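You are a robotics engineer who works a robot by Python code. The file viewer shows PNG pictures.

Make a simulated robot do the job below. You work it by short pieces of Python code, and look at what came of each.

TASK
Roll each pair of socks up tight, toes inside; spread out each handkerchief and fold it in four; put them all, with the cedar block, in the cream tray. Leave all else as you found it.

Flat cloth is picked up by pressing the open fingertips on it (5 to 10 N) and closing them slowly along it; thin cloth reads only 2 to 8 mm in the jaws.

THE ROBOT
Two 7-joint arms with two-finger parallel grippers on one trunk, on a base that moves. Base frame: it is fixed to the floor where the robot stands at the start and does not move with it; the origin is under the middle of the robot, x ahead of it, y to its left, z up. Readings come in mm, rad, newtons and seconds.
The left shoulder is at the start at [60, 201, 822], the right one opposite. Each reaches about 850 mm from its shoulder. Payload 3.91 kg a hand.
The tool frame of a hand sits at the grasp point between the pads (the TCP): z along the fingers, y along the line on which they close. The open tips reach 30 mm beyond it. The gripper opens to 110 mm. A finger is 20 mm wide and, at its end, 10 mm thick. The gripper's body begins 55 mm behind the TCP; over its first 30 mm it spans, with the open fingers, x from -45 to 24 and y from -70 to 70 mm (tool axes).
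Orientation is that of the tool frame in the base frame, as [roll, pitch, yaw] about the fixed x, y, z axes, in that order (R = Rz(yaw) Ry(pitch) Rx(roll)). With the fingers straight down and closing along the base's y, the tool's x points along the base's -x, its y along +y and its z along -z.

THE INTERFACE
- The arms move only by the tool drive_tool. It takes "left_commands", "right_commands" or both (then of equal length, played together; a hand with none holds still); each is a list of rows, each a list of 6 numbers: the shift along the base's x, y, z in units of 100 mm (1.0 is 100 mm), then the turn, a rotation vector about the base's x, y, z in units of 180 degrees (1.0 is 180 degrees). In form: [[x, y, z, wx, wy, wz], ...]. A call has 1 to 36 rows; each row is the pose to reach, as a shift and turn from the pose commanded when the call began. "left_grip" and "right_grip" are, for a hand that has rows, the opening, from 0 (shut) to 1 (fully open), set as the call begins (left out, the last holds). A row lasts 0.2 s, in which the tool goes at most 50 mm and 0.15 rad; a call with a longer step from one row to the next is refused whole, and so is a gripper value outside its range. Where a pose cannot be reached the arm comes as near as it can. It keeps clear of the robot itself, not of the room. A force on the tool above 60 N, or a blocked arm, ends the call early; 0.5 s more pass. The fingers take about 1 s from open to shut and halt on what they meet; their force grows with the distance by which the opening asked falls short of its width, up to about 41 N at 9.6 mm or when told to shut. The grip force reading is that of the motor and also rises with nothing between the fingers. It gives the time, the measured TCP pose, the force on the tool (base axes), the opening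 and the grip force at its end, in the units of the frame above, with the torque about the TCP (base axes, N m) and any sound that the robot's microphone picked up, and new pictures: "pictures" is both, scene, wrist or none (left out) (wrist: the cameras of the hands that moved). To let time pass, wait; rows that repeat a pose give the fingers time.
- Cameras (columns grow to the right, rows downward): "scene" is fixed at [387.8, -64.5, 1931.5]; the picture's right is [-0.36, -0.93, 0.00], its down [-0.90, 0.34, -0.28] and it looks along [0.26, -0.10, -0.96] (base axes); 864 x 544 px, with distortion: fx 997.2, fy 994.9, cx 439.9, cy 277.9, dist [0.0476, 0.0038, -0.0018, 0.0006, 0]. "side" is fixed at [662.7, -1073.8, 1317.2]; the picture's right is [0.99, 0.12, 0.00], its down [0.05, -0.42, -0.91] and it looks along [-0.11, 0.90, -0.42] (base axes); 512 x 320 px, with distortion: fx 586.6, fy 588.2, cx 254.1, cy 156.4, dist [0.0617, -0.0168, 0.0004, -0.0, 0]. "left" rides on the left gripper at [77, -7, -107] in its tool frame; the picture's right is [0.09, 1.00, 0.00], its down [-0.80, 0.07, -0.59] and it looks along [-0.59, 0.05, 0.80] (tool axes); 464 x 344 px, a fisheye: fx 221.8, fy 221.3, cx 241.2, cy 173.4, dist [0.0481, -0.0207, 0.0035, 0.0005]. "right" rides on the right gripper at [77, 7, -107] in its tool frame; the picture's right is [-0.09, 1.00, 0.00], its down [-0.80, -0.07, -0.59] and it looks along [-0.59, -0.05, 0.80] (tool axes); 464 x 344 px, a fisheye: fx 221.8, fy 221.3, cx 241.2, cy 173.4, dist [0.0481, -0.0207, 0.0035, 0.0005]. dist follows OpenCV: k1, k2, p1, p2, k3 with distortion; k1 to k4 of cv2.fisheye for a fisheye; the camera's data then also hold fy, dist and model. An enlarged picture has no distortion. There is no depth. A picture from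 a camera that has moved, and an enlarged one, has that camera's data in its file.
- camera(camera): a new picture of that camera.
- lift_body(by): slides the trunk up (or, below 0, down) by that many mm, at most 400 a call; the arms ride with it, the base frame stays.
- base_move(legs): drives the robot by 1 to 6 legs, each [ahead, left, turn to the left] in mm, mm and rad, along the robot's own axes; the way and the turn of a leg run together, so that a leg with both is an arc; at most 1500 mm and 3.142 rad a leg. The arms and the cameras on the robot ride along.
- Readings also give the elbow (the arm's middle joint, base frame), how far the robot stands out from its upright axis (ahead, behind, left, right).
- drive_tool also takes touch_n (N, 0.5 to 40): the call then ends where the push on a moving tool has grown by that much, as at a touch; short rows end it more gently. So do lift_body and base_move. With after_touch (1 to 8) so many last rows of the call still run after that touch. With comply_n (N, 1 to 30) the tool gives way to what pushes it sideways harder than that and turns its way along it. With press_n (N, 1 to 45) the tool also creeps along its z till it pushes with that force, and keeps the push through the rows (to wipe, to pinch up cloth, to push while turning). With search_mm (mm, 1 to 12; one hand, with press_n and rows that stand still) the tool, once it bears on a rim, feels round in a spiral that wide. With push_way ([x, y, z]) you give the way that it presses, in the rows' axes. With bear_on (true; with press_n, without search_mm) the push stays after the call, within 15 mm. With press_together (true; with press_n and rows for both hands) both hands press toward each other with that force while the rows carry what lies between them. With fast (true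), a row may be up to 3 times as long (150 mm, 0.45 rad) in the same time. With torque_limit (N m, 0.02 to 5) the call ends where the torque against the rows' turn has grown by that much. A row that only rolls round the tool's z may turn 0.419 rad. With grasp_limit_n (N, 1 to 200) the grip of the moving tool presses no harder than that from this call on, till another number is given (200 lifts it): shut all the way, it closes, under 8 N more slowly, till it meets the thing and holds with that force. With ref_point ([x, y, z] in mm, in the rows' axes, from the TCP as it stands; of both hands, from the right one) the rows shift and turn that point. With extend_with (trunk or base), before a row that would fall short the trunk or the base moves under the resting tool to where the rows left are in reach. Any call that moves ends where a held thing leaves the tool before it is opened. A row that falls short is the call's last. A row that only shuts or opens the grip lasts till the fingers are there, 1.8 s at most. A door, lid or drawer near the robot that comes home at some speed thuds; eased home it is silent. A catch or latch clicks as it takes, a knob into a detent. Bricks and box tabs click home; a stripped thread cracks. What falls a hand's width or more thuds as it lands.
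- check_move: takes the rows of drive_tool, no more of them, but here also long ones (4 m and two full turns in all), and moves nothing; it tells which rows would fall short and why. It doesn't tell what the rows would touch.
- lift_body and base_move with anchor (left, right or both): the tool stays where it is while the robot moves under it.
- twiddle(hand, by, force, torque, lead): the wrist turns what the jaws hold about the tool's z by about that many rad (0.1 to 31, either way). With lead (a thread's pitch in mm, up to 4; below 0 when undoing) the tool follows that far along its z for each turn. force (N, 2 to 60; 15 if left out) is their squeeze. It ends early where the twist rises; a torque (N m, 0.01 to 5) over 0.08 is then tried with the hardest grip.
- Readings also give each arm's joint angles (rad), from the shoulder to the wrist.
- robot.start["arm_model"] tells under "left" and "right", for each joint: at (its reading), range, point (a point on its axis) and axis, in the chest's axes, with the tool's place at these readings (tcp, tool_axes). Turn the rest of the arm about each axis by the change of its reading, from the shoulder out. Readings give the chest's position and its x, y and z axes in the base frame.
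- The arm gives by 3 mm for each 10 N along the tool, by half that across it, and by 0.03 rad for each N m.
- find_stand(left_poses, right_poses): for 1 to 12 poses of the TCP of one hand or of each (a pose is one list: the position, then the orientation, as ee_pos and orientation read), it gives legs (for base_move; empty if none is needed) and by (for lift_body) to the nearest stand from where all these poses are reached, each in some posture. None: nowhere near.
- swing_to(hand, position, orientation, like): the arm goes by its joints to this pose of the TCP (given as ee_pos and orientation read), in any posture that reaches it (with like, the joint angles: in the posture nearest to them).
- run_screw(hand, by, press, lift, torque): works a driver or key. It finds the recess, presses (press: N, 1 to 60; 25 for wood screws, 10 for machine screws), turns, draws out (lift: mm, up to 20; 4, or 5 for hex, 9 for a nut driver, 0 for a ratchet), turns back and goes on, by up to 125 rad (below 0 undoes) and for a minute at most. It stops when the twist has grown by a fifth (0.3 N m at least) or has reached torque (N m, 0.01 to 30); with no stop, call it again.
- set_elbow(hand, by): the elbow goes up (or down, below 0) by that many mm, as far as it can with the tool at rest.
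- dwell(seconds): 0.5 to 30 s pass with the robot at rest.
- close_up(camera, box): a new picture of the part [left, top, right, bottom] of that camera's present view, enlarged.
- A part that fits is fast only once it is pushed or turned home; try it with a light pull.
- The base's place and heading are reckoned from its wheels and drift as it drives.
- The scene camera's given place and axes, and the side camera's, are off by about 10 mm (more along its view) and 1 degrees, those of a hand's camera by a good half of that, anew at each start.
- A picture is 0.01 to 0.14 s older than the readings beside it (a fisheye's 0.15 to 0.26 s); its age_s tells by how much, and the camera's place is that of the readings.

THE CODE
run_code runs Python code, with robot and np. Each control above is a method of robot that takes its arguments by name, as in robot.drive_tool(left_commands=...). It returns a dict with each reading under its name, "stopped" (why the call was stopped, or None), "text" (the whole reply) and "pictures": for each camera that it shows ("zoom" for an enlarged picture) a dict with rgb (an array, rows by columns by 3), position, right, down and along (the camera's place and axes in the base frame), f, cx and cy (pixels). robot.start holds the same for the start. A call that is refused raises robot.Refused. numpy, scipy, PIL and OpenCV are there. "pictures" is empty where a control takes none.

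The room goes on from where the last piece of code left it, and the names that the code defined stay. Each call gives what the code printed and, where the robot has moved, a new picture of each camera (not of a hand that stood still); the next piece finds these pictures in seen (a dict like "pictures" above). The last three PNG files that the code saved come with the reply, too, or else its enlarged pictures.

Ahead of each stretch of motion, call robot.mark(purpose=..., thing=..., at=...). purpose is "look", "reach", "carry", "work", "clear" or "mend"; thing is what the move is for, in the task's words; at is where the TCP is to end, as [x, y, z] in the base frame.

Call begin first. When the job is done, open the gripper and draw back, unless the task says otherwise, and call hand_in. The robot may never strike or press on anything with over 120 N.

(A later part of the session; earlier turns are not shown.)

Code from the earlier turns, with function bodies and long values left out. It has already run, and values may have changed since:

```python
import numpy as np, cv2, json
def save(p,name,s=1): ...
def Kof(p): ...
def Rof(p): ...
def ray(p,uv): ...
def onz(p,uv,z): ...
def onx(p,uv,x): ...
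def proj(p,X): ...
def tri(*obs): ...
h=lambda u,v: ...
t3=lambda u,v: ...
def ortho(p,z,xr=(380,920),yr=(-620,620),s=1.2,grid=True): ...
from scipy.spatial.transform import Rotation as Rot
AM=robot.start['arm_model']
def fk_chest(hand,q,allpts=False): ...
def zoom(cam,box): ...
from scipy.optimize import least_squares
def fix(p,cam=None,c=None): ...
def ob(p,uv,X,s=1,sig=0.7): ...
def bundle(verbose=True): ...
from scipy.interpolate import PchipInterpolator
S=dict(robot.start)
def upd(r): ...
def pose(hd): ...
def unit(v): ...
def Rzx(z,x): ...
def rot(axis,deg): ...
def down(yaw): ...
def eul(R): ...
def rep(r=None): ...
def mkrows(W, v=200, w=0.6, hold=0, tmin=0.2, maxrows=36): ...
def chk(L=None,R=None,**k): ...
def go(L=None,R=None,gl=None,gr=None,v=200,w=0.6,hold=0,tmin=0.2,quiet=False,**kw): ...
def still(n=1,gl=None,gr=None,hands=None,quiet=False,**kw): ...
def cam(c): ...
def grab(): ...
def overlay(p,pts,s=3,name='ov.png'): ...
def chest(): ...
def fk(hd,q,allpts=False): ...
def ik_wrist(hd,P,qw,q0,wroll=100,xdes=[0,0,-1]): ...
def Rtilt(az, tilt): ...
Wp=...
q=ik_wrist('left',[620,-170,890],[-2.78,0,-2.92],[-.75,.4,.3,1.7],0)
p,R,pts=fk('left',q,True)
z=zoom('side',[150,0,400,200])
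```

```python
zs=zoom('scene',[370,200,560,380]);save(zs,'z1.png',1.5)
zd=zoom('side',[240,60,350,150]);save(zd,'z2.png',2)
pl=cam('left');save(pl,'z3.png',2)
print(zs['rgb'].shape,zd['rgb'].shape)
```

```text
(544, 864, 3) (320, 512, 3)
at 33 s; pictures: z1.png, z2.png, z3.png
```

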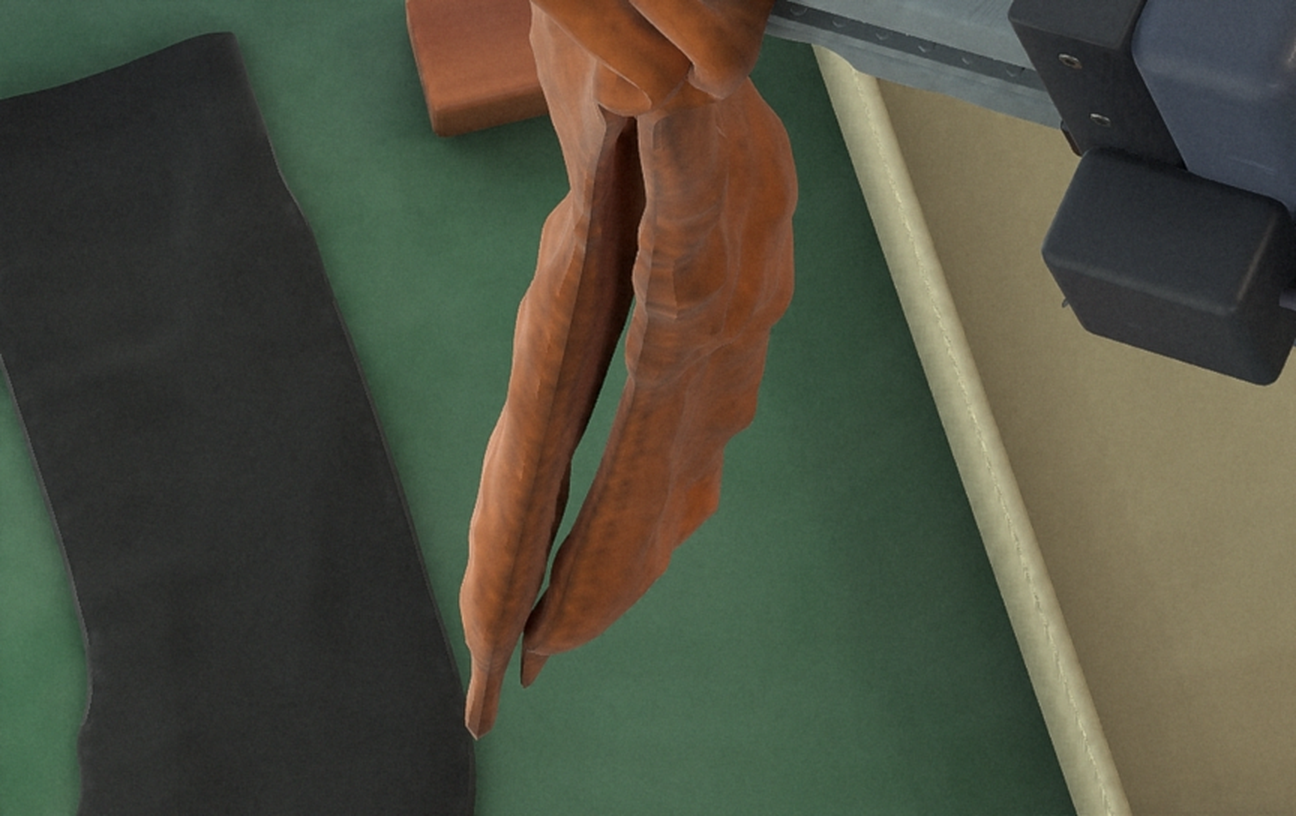

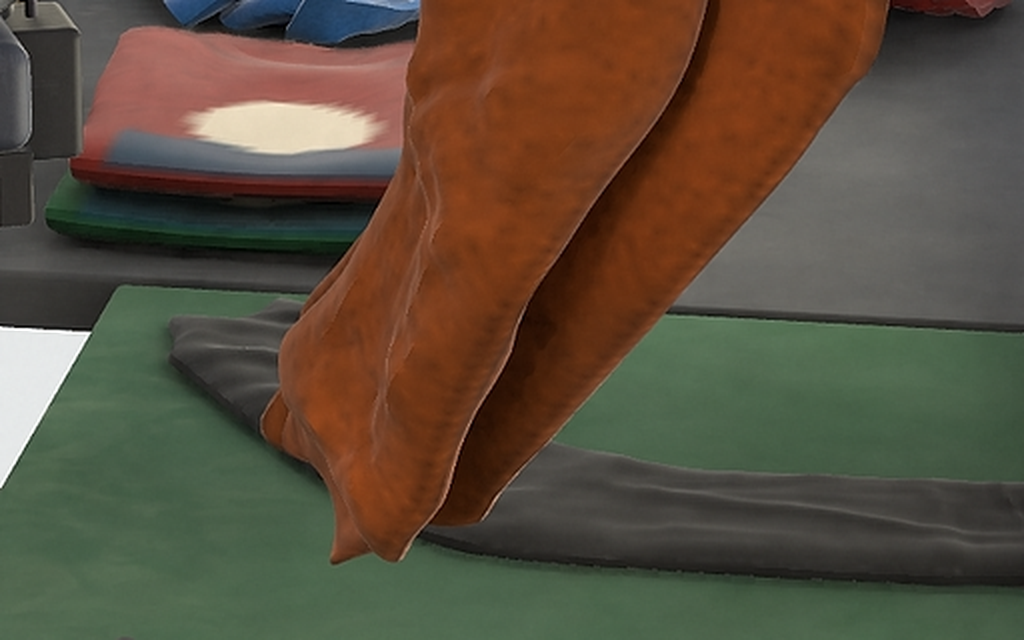

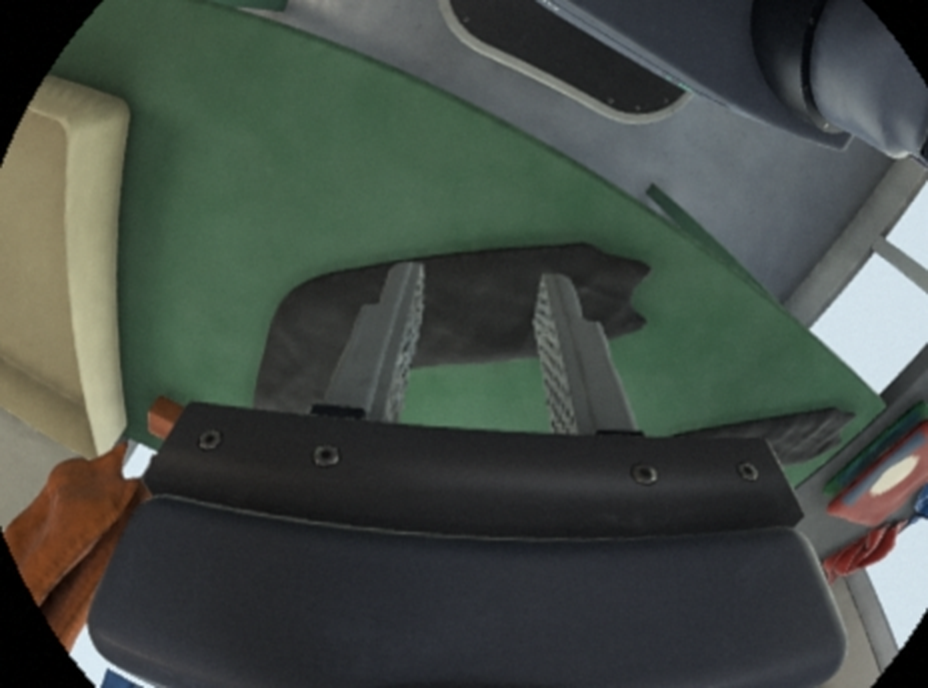

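```python
def px(uv,s): return (np.array(uv,float)+.5)/s-.5
ZS,ZD,PL=fix(zs),fix(zd),fix(pl)
A1=tri((ZS,px((478,738),1.5)),(ZD,px((263,430),2)));print('a bottom',A1)
A2=tri((ZS,px((526,686),1.5)),(ZD,px((305,457),2)));print('a top',A2)
print('b bottom',tri((PL,px((125,447),2)),(ZD,px((334,563),2))))
print('b top',tri((PL,px((125,447),2)),(ZD,px((397,560),2))))
def onplane(p,uv,P,n):
    d=ray(p,uv);o=p['position'];t=((np.array(P)-o)@n)/(d@n);return (o+d*t[:,None]).squeeze()
# far sock plane from the scene view
e=onz(ZS,[px((478,738),1.5)],A1[0][2]);f=onz(ZS,[px((590,220),1.5)],1060);print(e,f)
n=unit(np.cross(f-e,[0,0,1]));print(n)
print(onplane(ZD,[px(u,2) for u in[(263,430),(334,563),(485,520),(700,275),(868,70),(305,305),(410,90)]],A1[0],n).round(0))
```

```text
a bottom (array([ 555.7, -113.7,  938.4]), [0.8, 0.8])
a top (array([ 565.6, -127.5,  936.5]), [3.1, 3.1])
b bottom (array([ 578.5, -149.3,  918.6]), [0.6, 0.6])
b top (array([ 591.3, -152.4,  916.9]), [4.4, 4.4])
[ 554.89895987 -113.83318241  938.4       ] [ 624.03466718 -164.6645403  1060.        ]
[-0.5923623  -0.80567171  0.        ]
[[ 557. -114.  939.]
 [ 576. -129.  909.]
 [ 616. -158.  935.]
 [ 665. -194. 1012.]
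 [ 699. -219. 1068.]
 [ 568. -123.  976.]
 [ 595. -143. 1037.]]
at 33 s; pictures: none, as the robot has not moved
```

```python
def dirv(az,pitch): a=np.radians(az);t=np.radians(pitch);return np.array([np.cos(a)*np.cos(t),np.sin(a)*np.cos(t),np.sin(t)])
def ik_straight(hd,P,az,qw,q0):
    lim=np.array(AM[hd]['range'])[:4]
    def res(x):
        p,R=fk(hd,np.r_[x,qw]); return np.r_[p-P,np.degrees(np.arctan2(R[1,2],R[0,2]))-az,0.01*(x-np.array(q0)[:4])]
    s=least_squares(res,np.clip(np.array(q0)[:4],lim[:,0]+.06,lim[:,1]-.06),bounds=(lim[:,0]+.05,lim[:,1]-.05)); return np.r_[s.x,qw]
def show(hd,q):
    p,R,pts=fk(hd,q,True); print(np.round(q,2).tolist(),p.round(0),'az %.0f pitch %.0f'%(np.degrees(np.arctan2(R[1,2],R[0,2])),np.degrees(np.arcsin(R[2,2]))),'x',R[:,0].round(2),'elbow',pts[3].round(0))
Gc=np.array([580,-138,944-35.]); d=dirv(-44,-27)
qg=ik_straight('left',Gc-14*d,-44,[-2.76,0,-2.9],[-1,.4,-.2,1.9]);show('left',qg)
qp=ik_straight('left',Gc-90*d,-44,[-2.76,0,-2.9],qg);show('left',qp)
q0=np.array(S['left_joint angles'])
for u in np.linspace(0,1,9): show('left',q0+(qp-q0)*u)
```

```text
[-1.31, 0.56, -0.55, 1.81, -2.76, 0.0, -2.9] [ 571. -129.  915.] az -44 pitch -27 x [-0.65 -0.13 -0.75] elbow [ 240.  190. 1151.]
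[-1.65, 0.38, -0.86, 1.99, -2.76, 0.0, -2.9] [522. -82. 950.] az -44 pitch -24 x [-0.62 -0.15 -0.77] elbow [ 183.  246. 1160.]
[-0.88, 0.47, 0.12, 1.47, -0.25, 1.5, 1.4] [447. -19. 921.] az 28 pitch -90 x [-0.94 -0.34 -0.  ] elbow [ 290.  249. 1146.]
[-0.98, 0.46, -0.0, 1.54, -0.56, 1.32, 0.86] [512.  -7. 920.] az 10 pitch -68 x [-0.91  0.25 -0.34] elbow [ 277.  244. 1150.]
[-1.07, 0.45, -0.12, 1.6, -0.87, 1.13, 0.32] [565.  -2. 943.] az 6 pitch -48 x [-0.48  0.81 -0.35] elbow [ 263.  240. 1153.]
[-1.17, 0.44, -0.25, 1.67, -1.19, 0.94, -0.22] [598. -11. 979.] az 0 pitch -30 x [0.06 0.99 0.11] elbow [ 249.  238. 1156.]
[-1.27, 0.42, -0.37, 1.73, -1.5, 0.75, -0.75] [ 608.  -32. 1011.] az -8 pitch -17 x [0.31 0.62 0.72] elbow [ 235.  237. 1158.]
[-1.36, 0.41, -0.49, 1.8, -1.82, 0.56, -1.29] [ 598.  -60. 1028.] az -19 pitch -9 x [ 0.13 -0.12  0.98] elbow [ 221.  237. 1159.]
[-1.46, 0.4, -0.61, 1.86, -2.13, 0.38, -1.83] [ 575.  -84. 1022.] az -30 pitch -8 x [-0.32 -0.72  0.62] elbow [ 208.  239. 1160.]
[-1.56, 0.39, -0.74, 1.93, -2.45, 0.19, -2.36] [548. -94. 993.] az -40 pitch -14 x [-0.66 -0.74 -0.16] elbow [ 195.  242. 1160.]
[-1.65, 0.38, -0.86, 1.99, -2.76, 0.0, -2.9] [522. -82. 950.] az -44 pitch -24 x [-0.62 -0.15 -0.77] elbow [ 183.  246. 1160.]
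at 33 s; pictures: none, as the robot has not moved
```

```python
robot.mark(purpose='reach',thing='toes of the orange socks',at=[571,-129,900])
pR,RR=pose('right')
za=dirv(-20,-72);zb=dirv(-38,-48)
Ra=Rzx(za,[0,1,0.0]); Rb=Rzx(zb,[0.75,-0.3,0.6])
WL=[([460,-28,925],Ra),([485,-48,935],Rb)]
WR=[(pR+[0,0,-25],RR),(pR+[0,0,-50],RR)]
chk(L=WL,R=WR,w=0.7)
go(L=WL,R=WR,gl=90,w=0.7)
Gc=np.array([580,-138,944-50.]); d=dirv(-44,-28)
qg=ik_straight('left',Gc-14*d,-44,[-2.76,0,-2.9],[-1,.4,-.2,1.9]);show('left',qg)
qp=ik_straight('left',Gc-90*d,-44,[-2.76,0,-2.9],qg);show('left',qp)
q0=np.array(S['left_joint angles'])
for u in np.linspace(0,1,6): show('left',q0+(qp-q0)*u)
```

```text
36 rows: left hand would fall short: row 30, 31, 32, 33, 34 (row 30: the arm would meet the robot's body; short by 0.0 mm and 0.663 rad; another posture of the arm reaches the last pose; with extend_with the robot looks for a place from which the rows are in reach)
t=40.3 stop=None
 L p=[485.6, -47.7, 934.8] z=[0.53, -0.42, -0.74] x=[0.71, -0.27, 0.65] F=[0.4, 0.4, 0.0] open=89.8 gf=0.1 q=[-0.42, 0.29, 0.71, 1.86, -0.87, 0.83, -2.08]
 R p=[612.5, -204.8, 1141.2] z=[0.66, 0.65, -0.38] x=[0.7, -0.71, 0.0] F=[-0.5, -0.9, -0.8] open=6.9 gf=22.7 q=[0.11, -0.03, -0.04, 1.28, 0.66, 1.2, -2.67]
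[-1.29, 0.58, -0.53, 1.81, -2.76, 0.0, -2.9] [ 571. -129.  901.] az -44 pitch -29 x [-0.67 -0.11 -0.73] elbow [ 245.  185. 1149.]
[-1.61, 0.4, -0.82, 2.0, -2.76, 0.0, -2.9] [523. -83. 936.] az -44 pitch -26 x [-0.64 -0.14 -0.76] elbow [ 188.  241. 1160.]
[-0.42, 0.29, 0.71, 1.86, -0.87, 0.83, -2.08] [484. -47. 936.] az -38 pitch -48 x [ 0.7  -0.27  0.66] elbow [ 280.  331. 1141.]
[-0.66, 0.31, 0.4, 1.89, -1.24, 0.66, -2.24] [529. -60. 946.] az -31 pitch -34 x [ 0.28 -0.56  0.78] elbow [ 274.  307. 1147.]
[-0.9, 0.33, 0.1, 1.92, -1.62, 0.5, -2.41] [547. -79. 959.] az -33 pitch -23 x [-0.2  -0.78  0.6 ] elbow [ 261.  285. 1152.]
[-1.14, 0.35, -0.21, 1.94, -2.0, 0.33, -2.57] [544. -96. 963.] az -39 pitch -18 x [-0.58 -0.8   0.15] elbow [ 242.  266. 1157.]
[-1.37, 0.37, -0.51, 1.97, -2.38, 0.17, -2.74] [ 532. -101.  953.] az -44 pitch -20 x [-0.73 -0.57 -0.37] elbow [ 217.  250. 1160.]
[-1.61, 0.4, -0.82, 2.0, -2.76, 0.0, -2.9] [523. -83. 936.] az -44 pitch -26 x [-0.64 -0.14 -0.76] elbow [ 188.  241. 1160.]
at 40 s; pictures: scene, right, left, side
```

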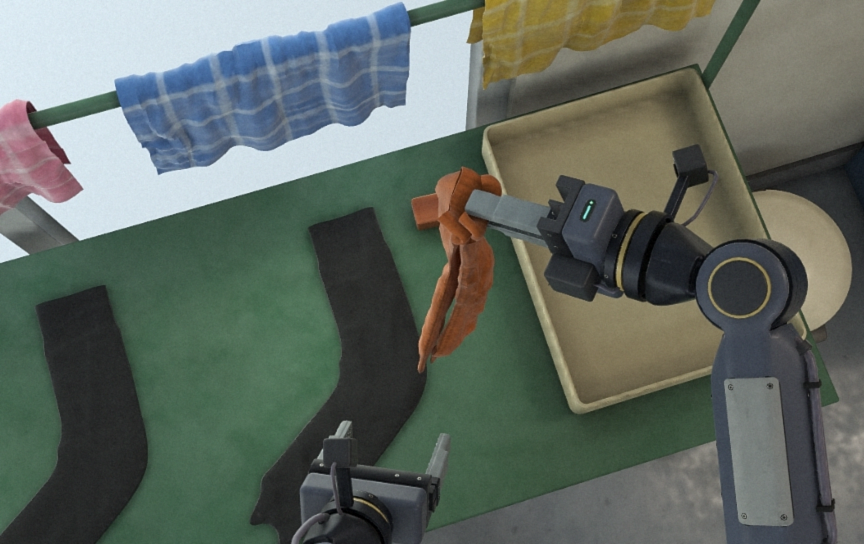

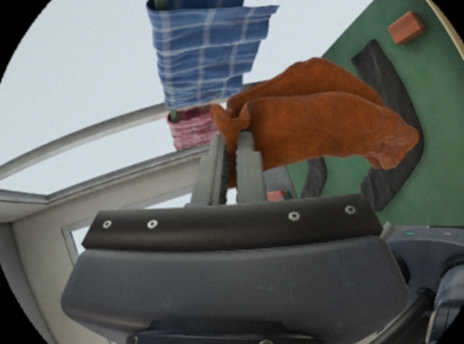

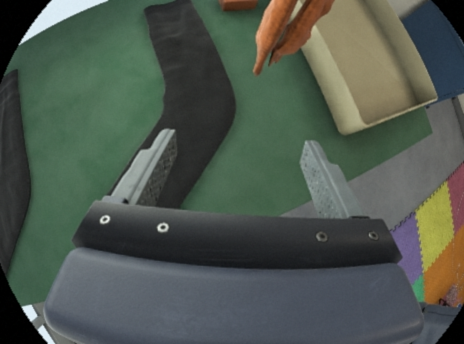

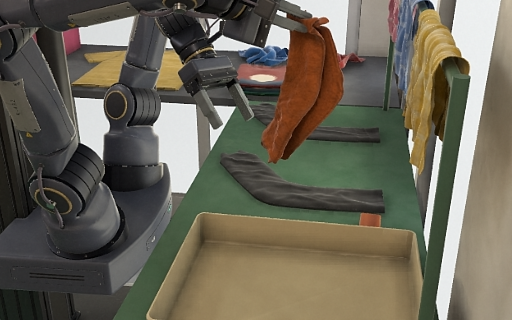

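```python
def swing(hd,q,quiet=False):
    p,R=fk(hd,q); pm,Rm=fk(hd,S[hd+'_joint angles']); pa,Ra=pose(hd)
    r=upd(robot.swing_to(hand=hd,position=(p+(pa-pm)).tolist(),orientation=eul(R),like=[float(x) for x in q]))
    if not quiet: rep()
    return r
qp=ik_straight('left',Gc-108*d-[0,0,6],-44,[-2.76,0,-2.9],qg);show('left',qp)
r=swing('left',qp); print(r['text'])
```

```text
[-1.72, 0.36, -0.92, 2.04, -2.76, 0.0, -2.9] [511. -72. 939.] az -44 pitch -25 x [-0.64 -0.14 -0.76] elbow [ 175.  253. 1160.]
t=43.4 stop=None
 L p=[512.4, -72.6, 937.6] z=[0.65, -0.63, -0.43] x=[-0.64, -0.14, -0.76] F=[0.2, 0.4, 0.2] open=89.8 gf=0.0 q=[-1.72, 0.36, -0.92, 2.04, -2.67, -0.0, -2.99]
 R p=[612.6, -205.4, 1141.2] z=[0.66, 0.65, -0.38] x=[0.7, -0.71, 0.0] F=[-0.5, -0.7, -0.9] open=6.9 gf=22.7 q=[0.11, -0.03, -0.04, 1.27, 0.66, 1.2, -2.67]
clock: 43.4
left_ee_pos: [512.4, -72.6, 937.6]
left_orientation: [-2.293, 0.86, -2.93]
left_ft_force: [0.2, 0.4, 0.2]
left_ft_torque: [-0.01, 0.02, -0.04]
left_opening: 89.8
left_gripper_force: 0.0
left_joint angles: [-1.719, 0.363, -0.918, 2.042, -2.67, -0.005, -2.993]
left_elbow: [176.0, 253.0, 1160.0]
right_ee_pos: [612.6, -205.4, 1141.2]
right_orientation: [-1.957, 0.0, -0.792]
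right_ft_force: [-0.5, -0.7, -0.9]
right_ft_torque: [0.04, -0.06, -0.01]
right_opening: 6.9
right_gripper_force: 22.7
right_joint angles: [0.113, -0.03, -0.04, 1.272, 0.665, 1.199, -2.674]
right_elbow: [184.0, -261.0, 1140.0]
trunk travel left (down, up): [-266.0, 324.0]
robot x, y, heading: [132.4, 56.3, -0.004]
stands out: [510.0, 290.0, 290.0, 460.0]
chest position: [134.5, 54.0, 821.8]
chest axes: [[1.0, 0.002, -0.0009], [-0.002, 1.0, 0.0009], [0.0009, -0.0009, 1.0]]
at 43 s; pictures: scene, left, side
```

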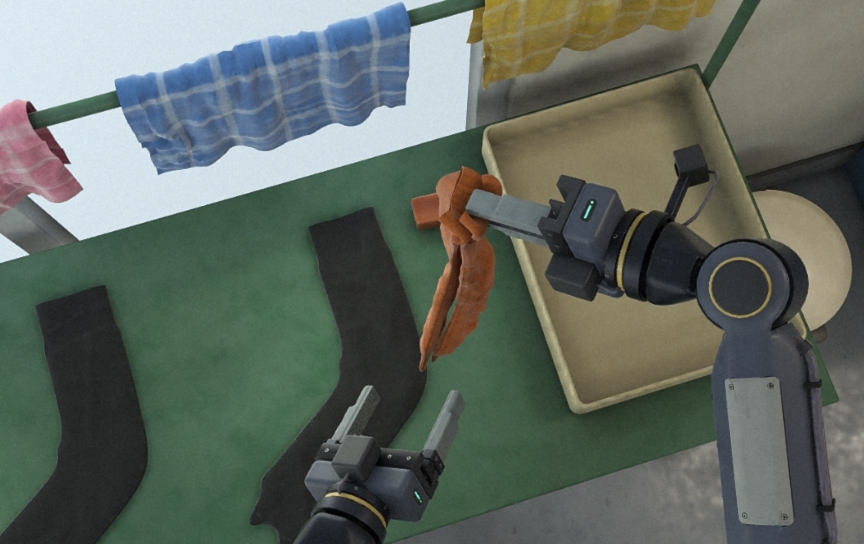

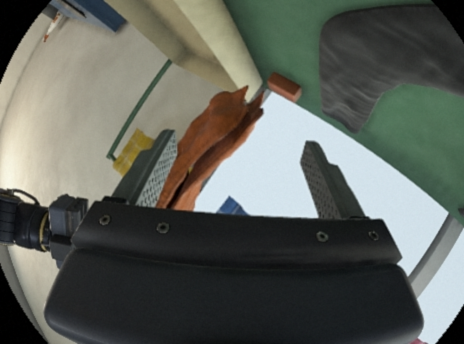

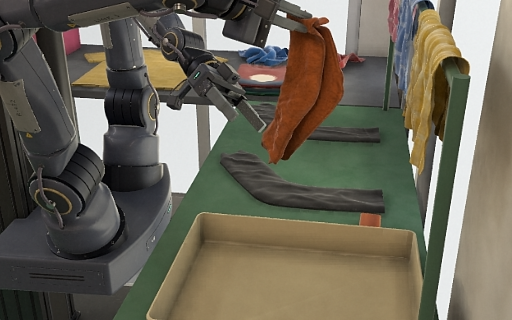

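```python
def draw(p,lines,s=2,name='ov.png',ret=False):
    im=cv2.resize(np.ascontiguousarray(p['rgb']).astype(np.uint8),None,fx=s,fy=s,interpolation=cv2.INTER_CUBIC); q=fix(p)
    cols=[(0,255,255),(255,255,0),(255,0,255),(0,255,0),(255,255,255)]
    for i,L in enumerate(lines):
        L=np.array(L,float).reshape(-1,3)
        if len(L)==1:
            u,v=(proj(q,L)+.5)*s-.5; cv2.circle(im,(int(u),int(v)),4,cols[i%5],1,cv2.LINE_AA); continue
        pts=np.vstack([np.linspace(a,b,8) for a,b in zip(L[:-1],L[1:])])
        uv=((proj(q,pts)+.5)*s-.5); cv2.polylines(im,[uv.round().astype(np.int32)],False,cols[i%5],1,cv2.LINE_AA)
    if ret: return im
    save(im,name)
def pad(P,R,y=0): return [P+R@np.array(v) for v in([10,y,-55],[10,y,30],[-10,y,30],[-10,y,-55])]
Pg,Rg=fk('left',qg)
zl=zoom('left',[170,60,310,200]);zd=zoom('side',[220,80,350,175]);zs=zoom('scene',[330,270,540,430])
draw(zl,[pad(Pg,Rg)],2,'z1.png');draw(zd,[pad(Pg,Rg)],2,'z2.png');draw(zs,[pad(Pg,Rg)],1,'z3.png')
```

```text
at 43 s; pictures: z1.png, z2.png, z3.png
```

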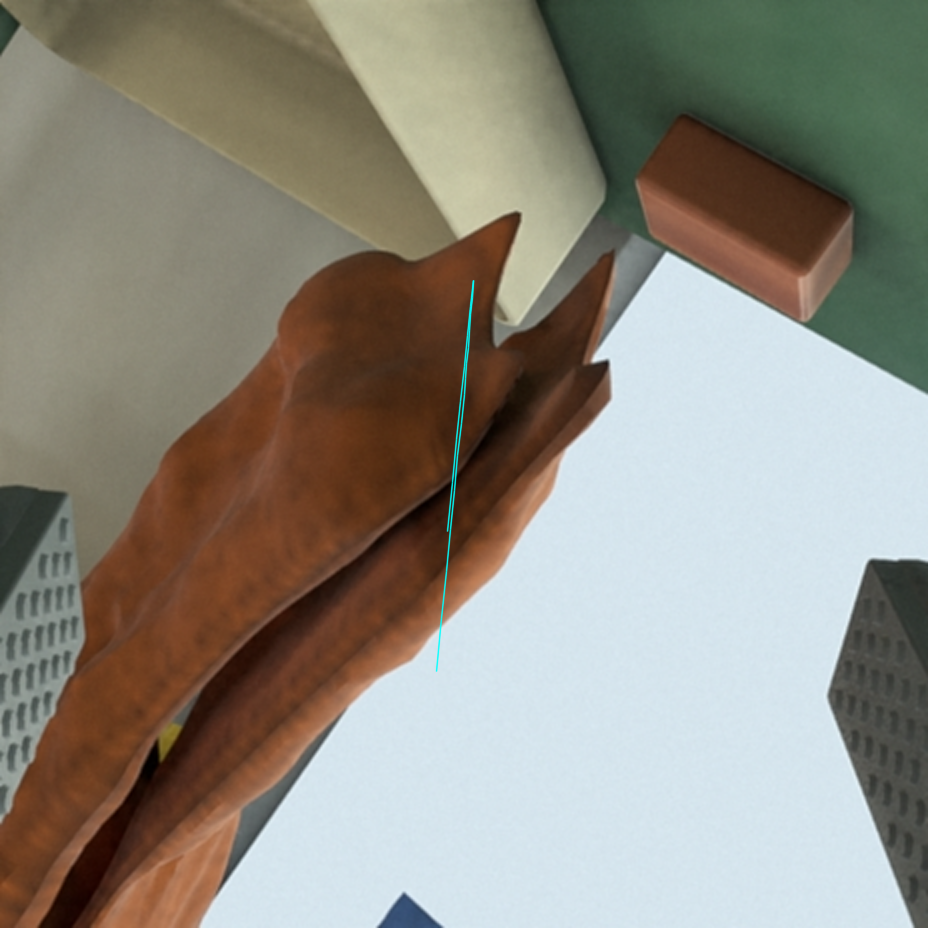

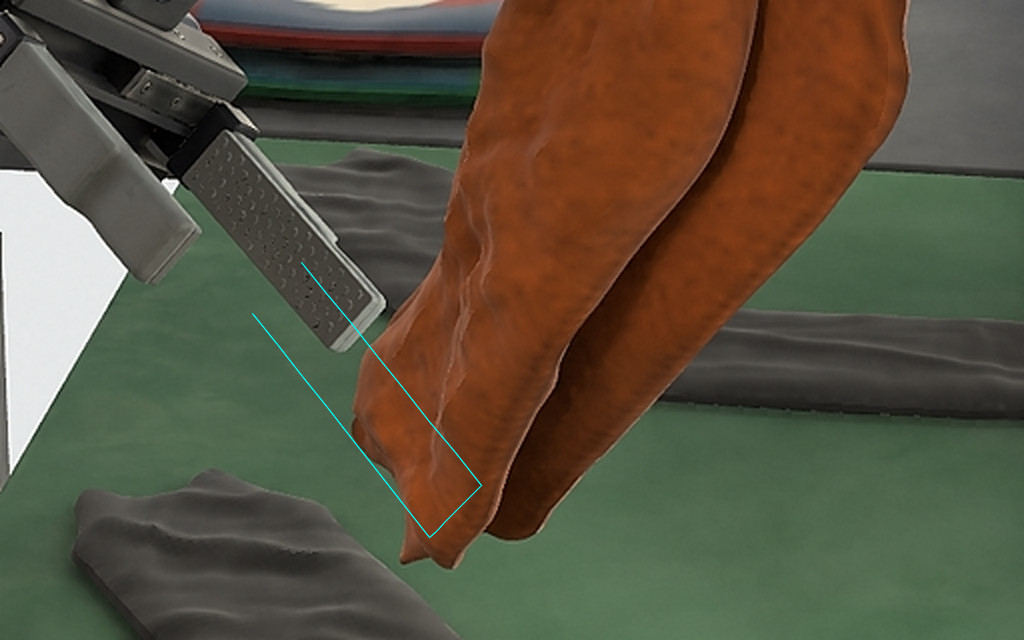

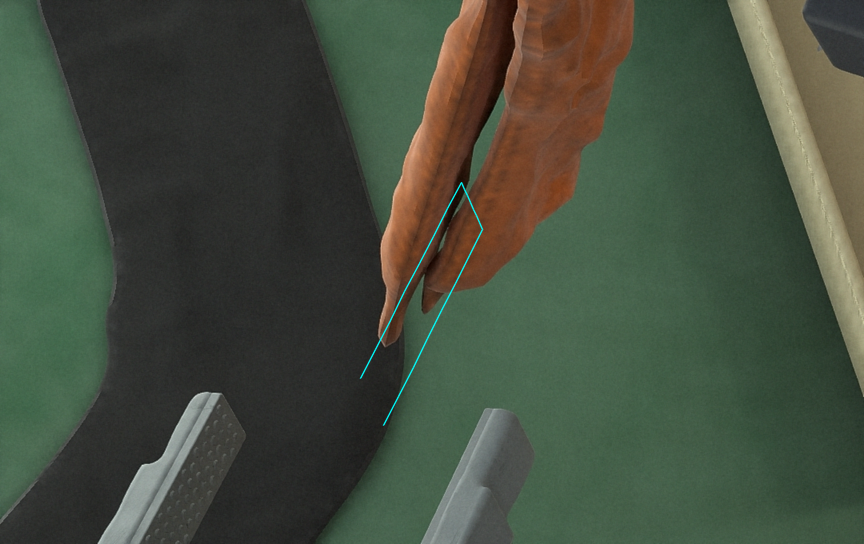

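```python
f=unit([0.45,-0.36,0.82])
qg=ik_straight('left',Pg+6*f+4*d,-44,[-2.72,0,-2.94],qg);show('left',qg)
swing('left',qg)
still(4,gl=0,grasp_limit_n=30)
zl=zoom('left',[140,60,340,240]);zd=zoom('side',[200,40,380,175]);save(zl,'z1.png',1.6);save(zd,'z2.png',2)
```

```text
[-1.27, 0.59, -0.52, 1.79, -2.72, 0.0, -2.94] [ 576. -134.  903.] az -44 pitch -28 x [-0.66 -0.12 -0.74] elbow [ 248.  182. 1147.]
t=44.9 stop=None
 L p=[577.7, -134.6, 901.9] z=[0.63, -0.61, -0.48] x=[-0.67, -0.12, -0.74] F=[0.5, 0.6, 0.5] open=89.8 gf=0.1 q=[-1.28, 0.6, -0.52, 1.79, -2.67, -0.0, -2.99]
 R p=[612.4, -205.6, 1141.2] z=[0.66, 0.65, -0.38] x=[0.7, -0.71, 0.0] F=[-0.2, -1.3, -1.2] open=6.9 gf=22.7 q=[0.11, -0.03, -0.04, 1.27, 0.66, 1.2, -2.67]
t=48.8 stop=None
 L p=[578.2, -134.5, 902.0] z=[0.63, -0.61, -0.48] x=[-0.67, -0.12, -0.74] F=[0.3, 0.5, 0.1] open=4.3 gf=25.3 q=[-1.28, 0.6, -0.52, 1.79, -2.67, -0.0, -2.99]
 R p=[612.9, -205.7, 1141.0] z=[0.66, 0.65, -0.38] x=[0.7, -0.71, 0.0] F=[-0.1, -0.8, -1.0] open=6.9 gf=23.0 q=[0.11, -0.03, -0.04, 1.27, 0.66, 1.2, -2.67]
at 49 s; pictures: scene, left, side, z1.png, z2.png
```

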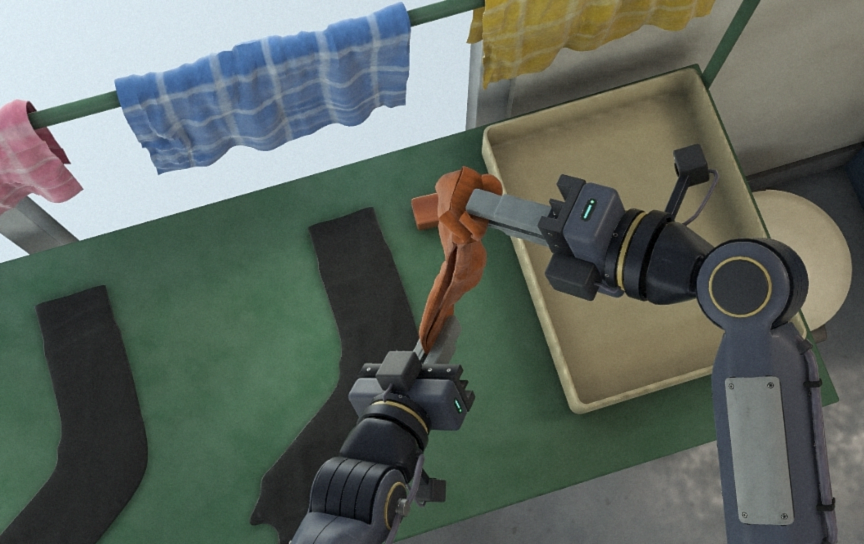

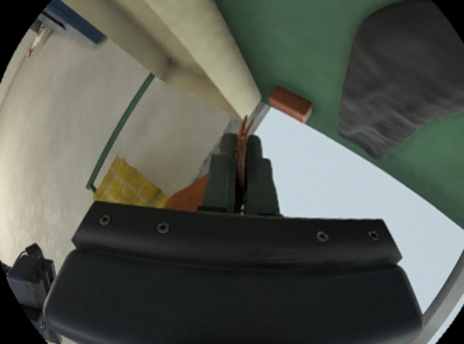

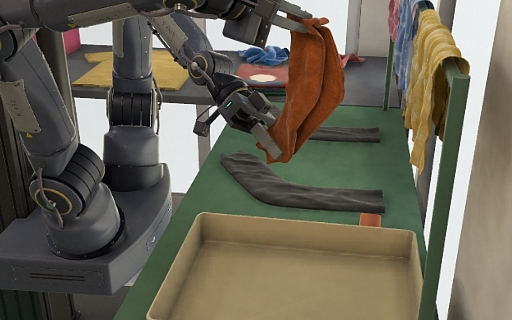

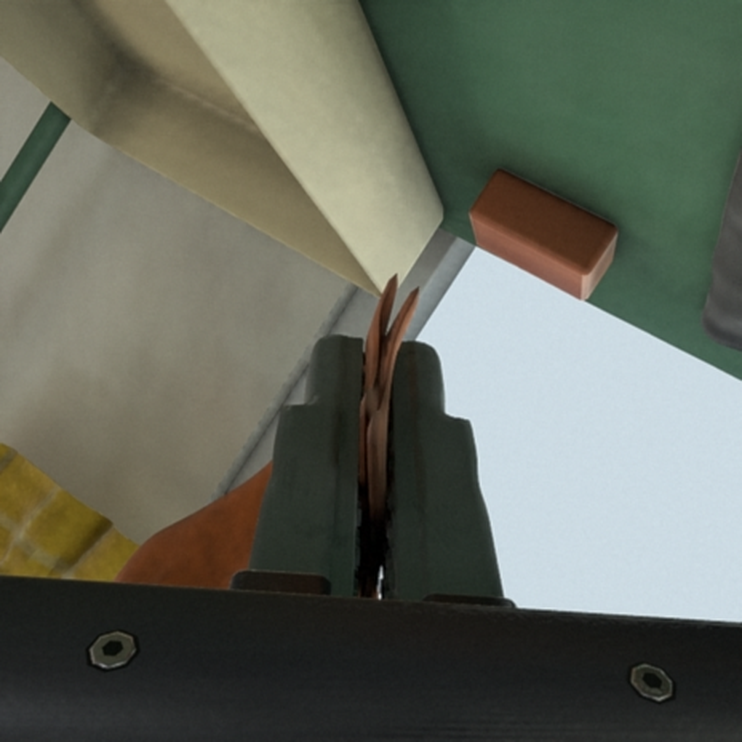

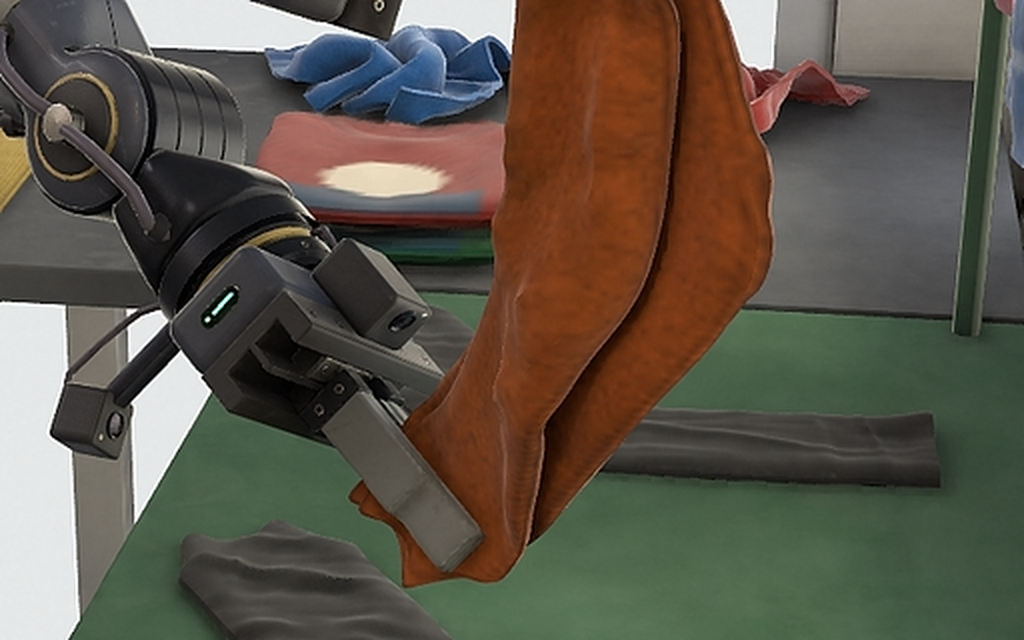

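```python
def wind_q(D,elev,total,az=-44,side=0,back=15):
    pR,RR=pose('right');Rp=pR+30*RR[:,2]
    M=Rp-D*dirv(az,elev)+side*dirv(az-90,0)
    q=np.array(S['left_joint angles']);qw=[total*2.75/5.7,0,total*2.95/5.7]
    for _ in range(3):
        dd=fk('left',q)[1][:,2]; q=ik_straight('left',M+back*dd,az,qw,q)
    show('left',q); return q
robot.mark(purpose='work',thing='orange socks: roll up',at=[595,-150,1000])
q=wind_q(205,65,-2.8); swing('left',q)
zd=zoom('side',[200,10,380,150]);save(zd,'z2.png',2)
```

```text
[-1.3, 0.56, -0.54, 1.76, -1.35, 0.0, -1.45] [ 580. -135.  938.] az -44 pitch -24 x [ 0.49 -0.06  0.87] elbow [ 241.  192. 1151.]
Traceback (most recent call last):
  File "code28", line 10, in <module>
    q=wind_q(205,65,-2.8); swing('left',q)
                           ~~~~~^^^^^^^^^^
  File "code25", line 4, in swing
    r=upd(robot.swing_to(hand=hd,position=(p+(pa-pm)).tolist(),orientation=eul(R),like=[float(x) for x in q]))
          ~~~~~~~~~~~~~~^^^^^^^^^^^^^^^^^^^^^^^^^^^^^^^^^^^^^^^^^^^^^^^^^^^^^^^^^^^^^^^^^^^^^^^^^^^^^^^^^^^^^
Refused: it found no way there; nothing moved
at 49 s; pictures: scene, side
```

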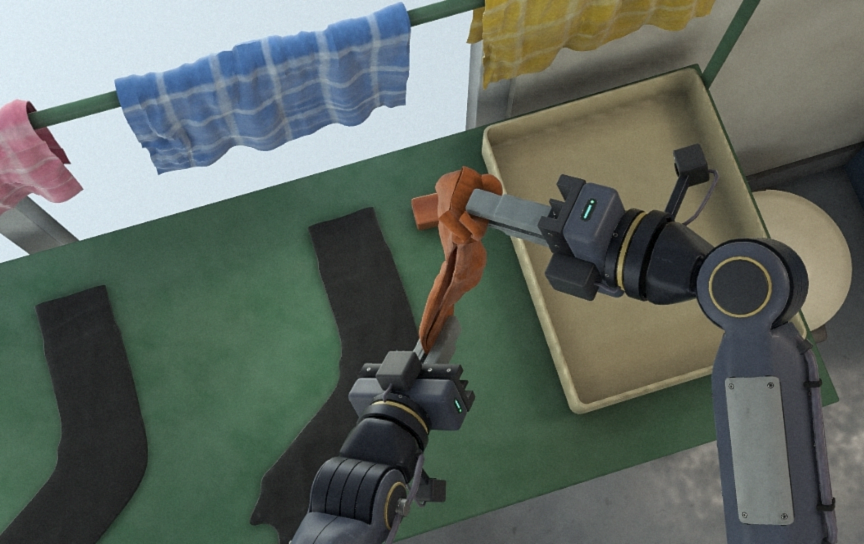

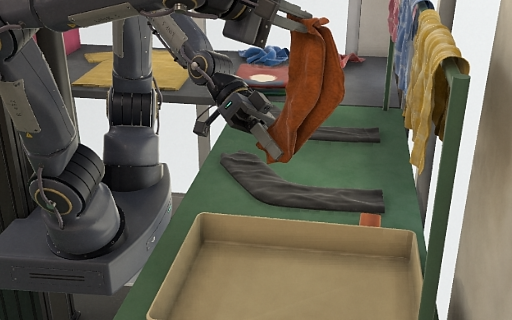

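```python
pL,RL=pose('left')
def rollrows(ang,n,shift=(0,0,0)):
    z=pose('left')[1][:,2]
    return [list(np.array(shift)/100*k/n)+list(-z*ang*k/n/np.pi) for k in range(1,n+1)]
for ang,n in((2.9,8),(5.6,14),(11,28)):
    try: print(ang,robot.check_move(left_commands=rollrows(ang,n))['text'])
    except Exception as e: print(ang,e)
print(S['text'][-700:])
```

```text
2.9 every row is in reach
5.6 every row is in reach
11 every row is in reach
-2.988]
left_elbow: [248.0, 182.1, 1147.0]
right_ee_pos: [612.9, -205.7, 1141.0]
right_orientation: [-1.957, 0.0, -0.792]
right_ft_force: [-0.1, -0.8, -1.0]
right_mean force: [-0.23, -1.01, -1.08]
right_ft_torque: [0.04, -0.04, 0.03]
right_opening: 6.9
right_gripper_force: 23.0
right_joint angles: [0.113, -0.03, -0.04, 1.272, 0.665, 1.199, -2.674]
right_elbow: [184.0, -261.0, 1140.0]
left joints allow a turn about the tool's z of: [0.175, -6.283]
trunk travel left (down, up): [-266.0, 324.0]
robot x, y, heading: [132.4, 56.3, -0.004]
stands out: [510.0, 290.0, 290.0, 460.0]
chest position: [134.8, 53.8, 821.8]
chest axes: [[1.0, 0.002, -0.0012], [-0.002, 1.0, 0.0011], [0.0012, -0.0011, 1.0]]
at 49 s; pictures: scene, side
```

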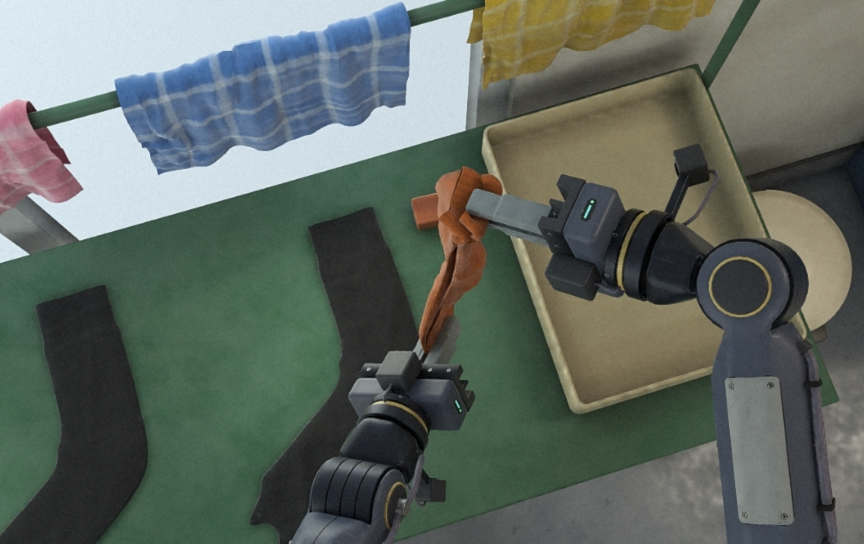

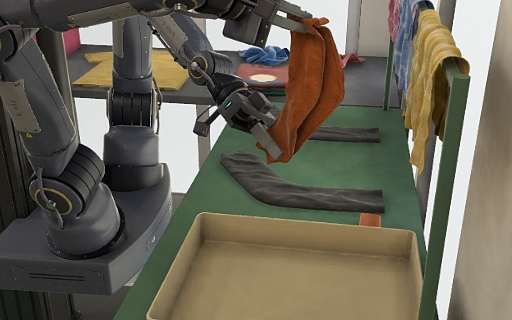

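```python
def feed_pos(D,skew=-3,phi=0,back=15):
    # place of the right pinch: D from the mandrel, leaning 'skew' toward the left palm, phi degrees round toward the near side
    pL,RL=pose('left');z=RL[:,2];M=pL-back*z
    up=unit(np.array([0,0,1.])-z*z[2]);near=np.cross(z,up)
    e=np.cos(np.radians(phi))*up+np.sin(np.radians(phi))*near
    return M+D*(np.cos(np.radians(skew))*e-np.sin(np.radians(skew))*z)
def wind(ang,n,Rpts=None,RRend=None,hold=0,check=False,**kw):
    rows=rollrows(ang,n); a={'left_commands':rows+[rows[-1]]*hold}
    if Rpts is not None:
        pR,RR=pose('right'); RRend=RR if RRend is None else RRend
        pts=np.vstack([pR+30*RR[:,2]]+list(Rpts)); u=np.arange(1,n+1)/n
        pp=PchipInterpolator(np.linspace(0,1,len(pts)),pts)(u); rv=Rot.from_matrix(RRend@RR.T).as_rotvec()
        rr=[list((pp[k]-30*(Rot.from_rotvec(rv*u[k]).as_matrix()@RR)[:,2]-pR)/100)+list(rv*u[k]/np.pi) for k in range(n)]
        a['right_commands']=rr+[rr[-1]]*hold
    if check: print(robot.check_move(**a)['text']); return
    r=upd(robot.drive_tool(**a,**kw)); rep()
    for ln in r['text'].split('\n'):
        if any(k in ln for k in('short','sound','heard','left the','allow')): print('!!',ln)
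print(feed_pos(205),feed_pos(50,phi=90))
robot.mark(purpose='work',thing='orange socks: roll up',at=pose('left')[0].tolist())
wind(2.9,10,[feed_pos(207)])
zd=zoom('side',[220,40,400,175]);save(zd,'z2.png',2)
```

```text
[ 645.71511925 -199.54123001 1084.04252509] [ 535.71643371 -162.90524446  907.89785963]
t=51.3 stop=None
 L p=[578.1, -134.8, 902.1] z=[0.64, -0.61, -0.48] x=[0.55, -0.07, 0.83] F=[1.1, -0.4, 1.9] open=4.0 gf=24.7 q=[-1.44, 0.67, -0.76, 1.78, -1.59, -0.13, -1.07]
 R p=[625.9, -219.3, 1096.6] z=[0.66, 0.65, -0.38] x=[0.7, -0.71, -0.0] F=[-1.0, 0.0, -3.1] open=6.9 gf=23.5 q=[0.15, -0.0, -0.09, 1.37, 0.75, 1.16, -2.83]
!! left joints allow a turn about the tool's z of: [2.967, -4.014]
!! right joints allow a turn about the tool's z of: [5.76, -0.175]
at 52 s; pictures: scene, right, left, side, z2.png
```

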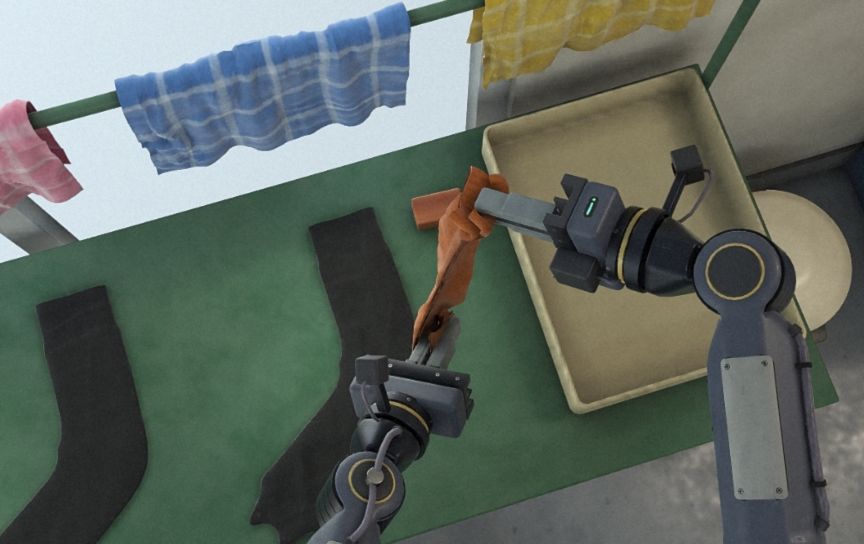

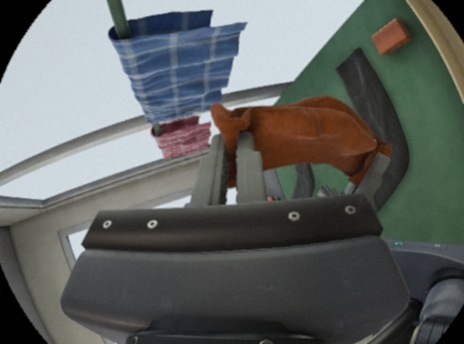

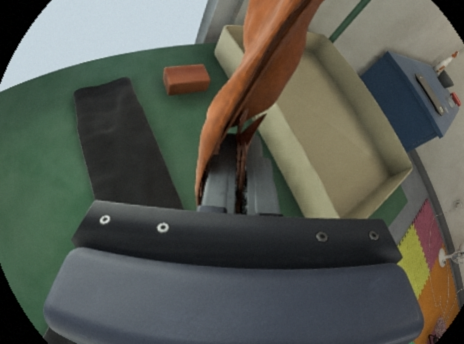

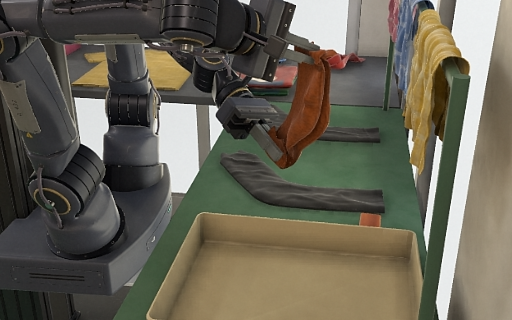

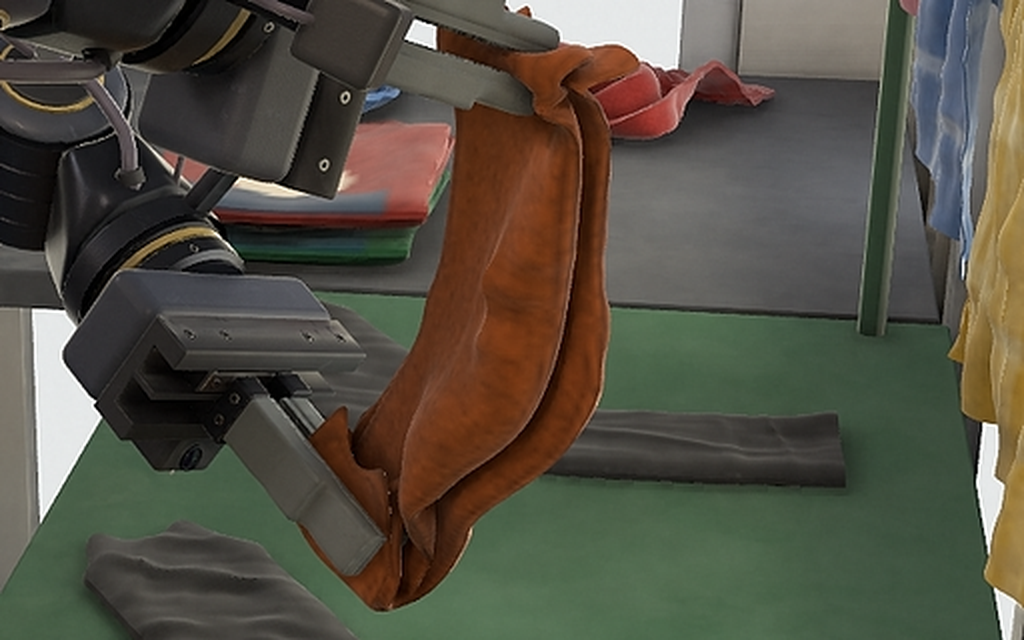

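```python
for ang,n in((4,10),(6,15),(8.2,21),(8.8,22),(10,25)):
    print(ang,robot.check_move(left_commands=rollrows(ang,n))['text'])
wind(2.9,10,[feed_pos(143)],check=True)
zl=zoom('left',[150,40,330,230]);save(zl,'z1.png',1.6)
zr=zoom('right',[230,60,420,230]);save(zr,'z2.png',1.6)
```

```text
4 every row is in reach
6 left hand would fall short: row 11 (row 11: joint 7 at its end (1 is at the shoulder); short by 0.0 mm and 0.314 rad; another posture of the arm reaches the last pose; with extend_with the robot looks for a place from which the rows are in reach)
8.2 left hand would fall short: row 11 (row 11: joint 7 at its end (1 is at the shoulder); short by 1.0 mm and 0.209 rad; another posture of the arm reaches the last pose; with extend_with the robot looks for a place from which the rows are in reach)
8.8 left hand would fall short: row 11, 22 (row 11: joint 7 at its end (1 is at the shoulder); short by 0.0 mm and 0.314 rad; another posture of the arm reaches the last pose; with extend_with the robot looks for a place from which the rows are in reach)
10 left hand would fall short: row 11, 22, 23, 24, 25 (row 11: joint 7 at its end (1 is at the shoulder); short by 0.0 mm and 0.314 rad; another posture of the arm reaches the last pose; with extend_with the robot looks for a place from which the rows are in reach)
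every row is in reach
at 52 s; pictures: scene, side, z1.png, z2.png
```

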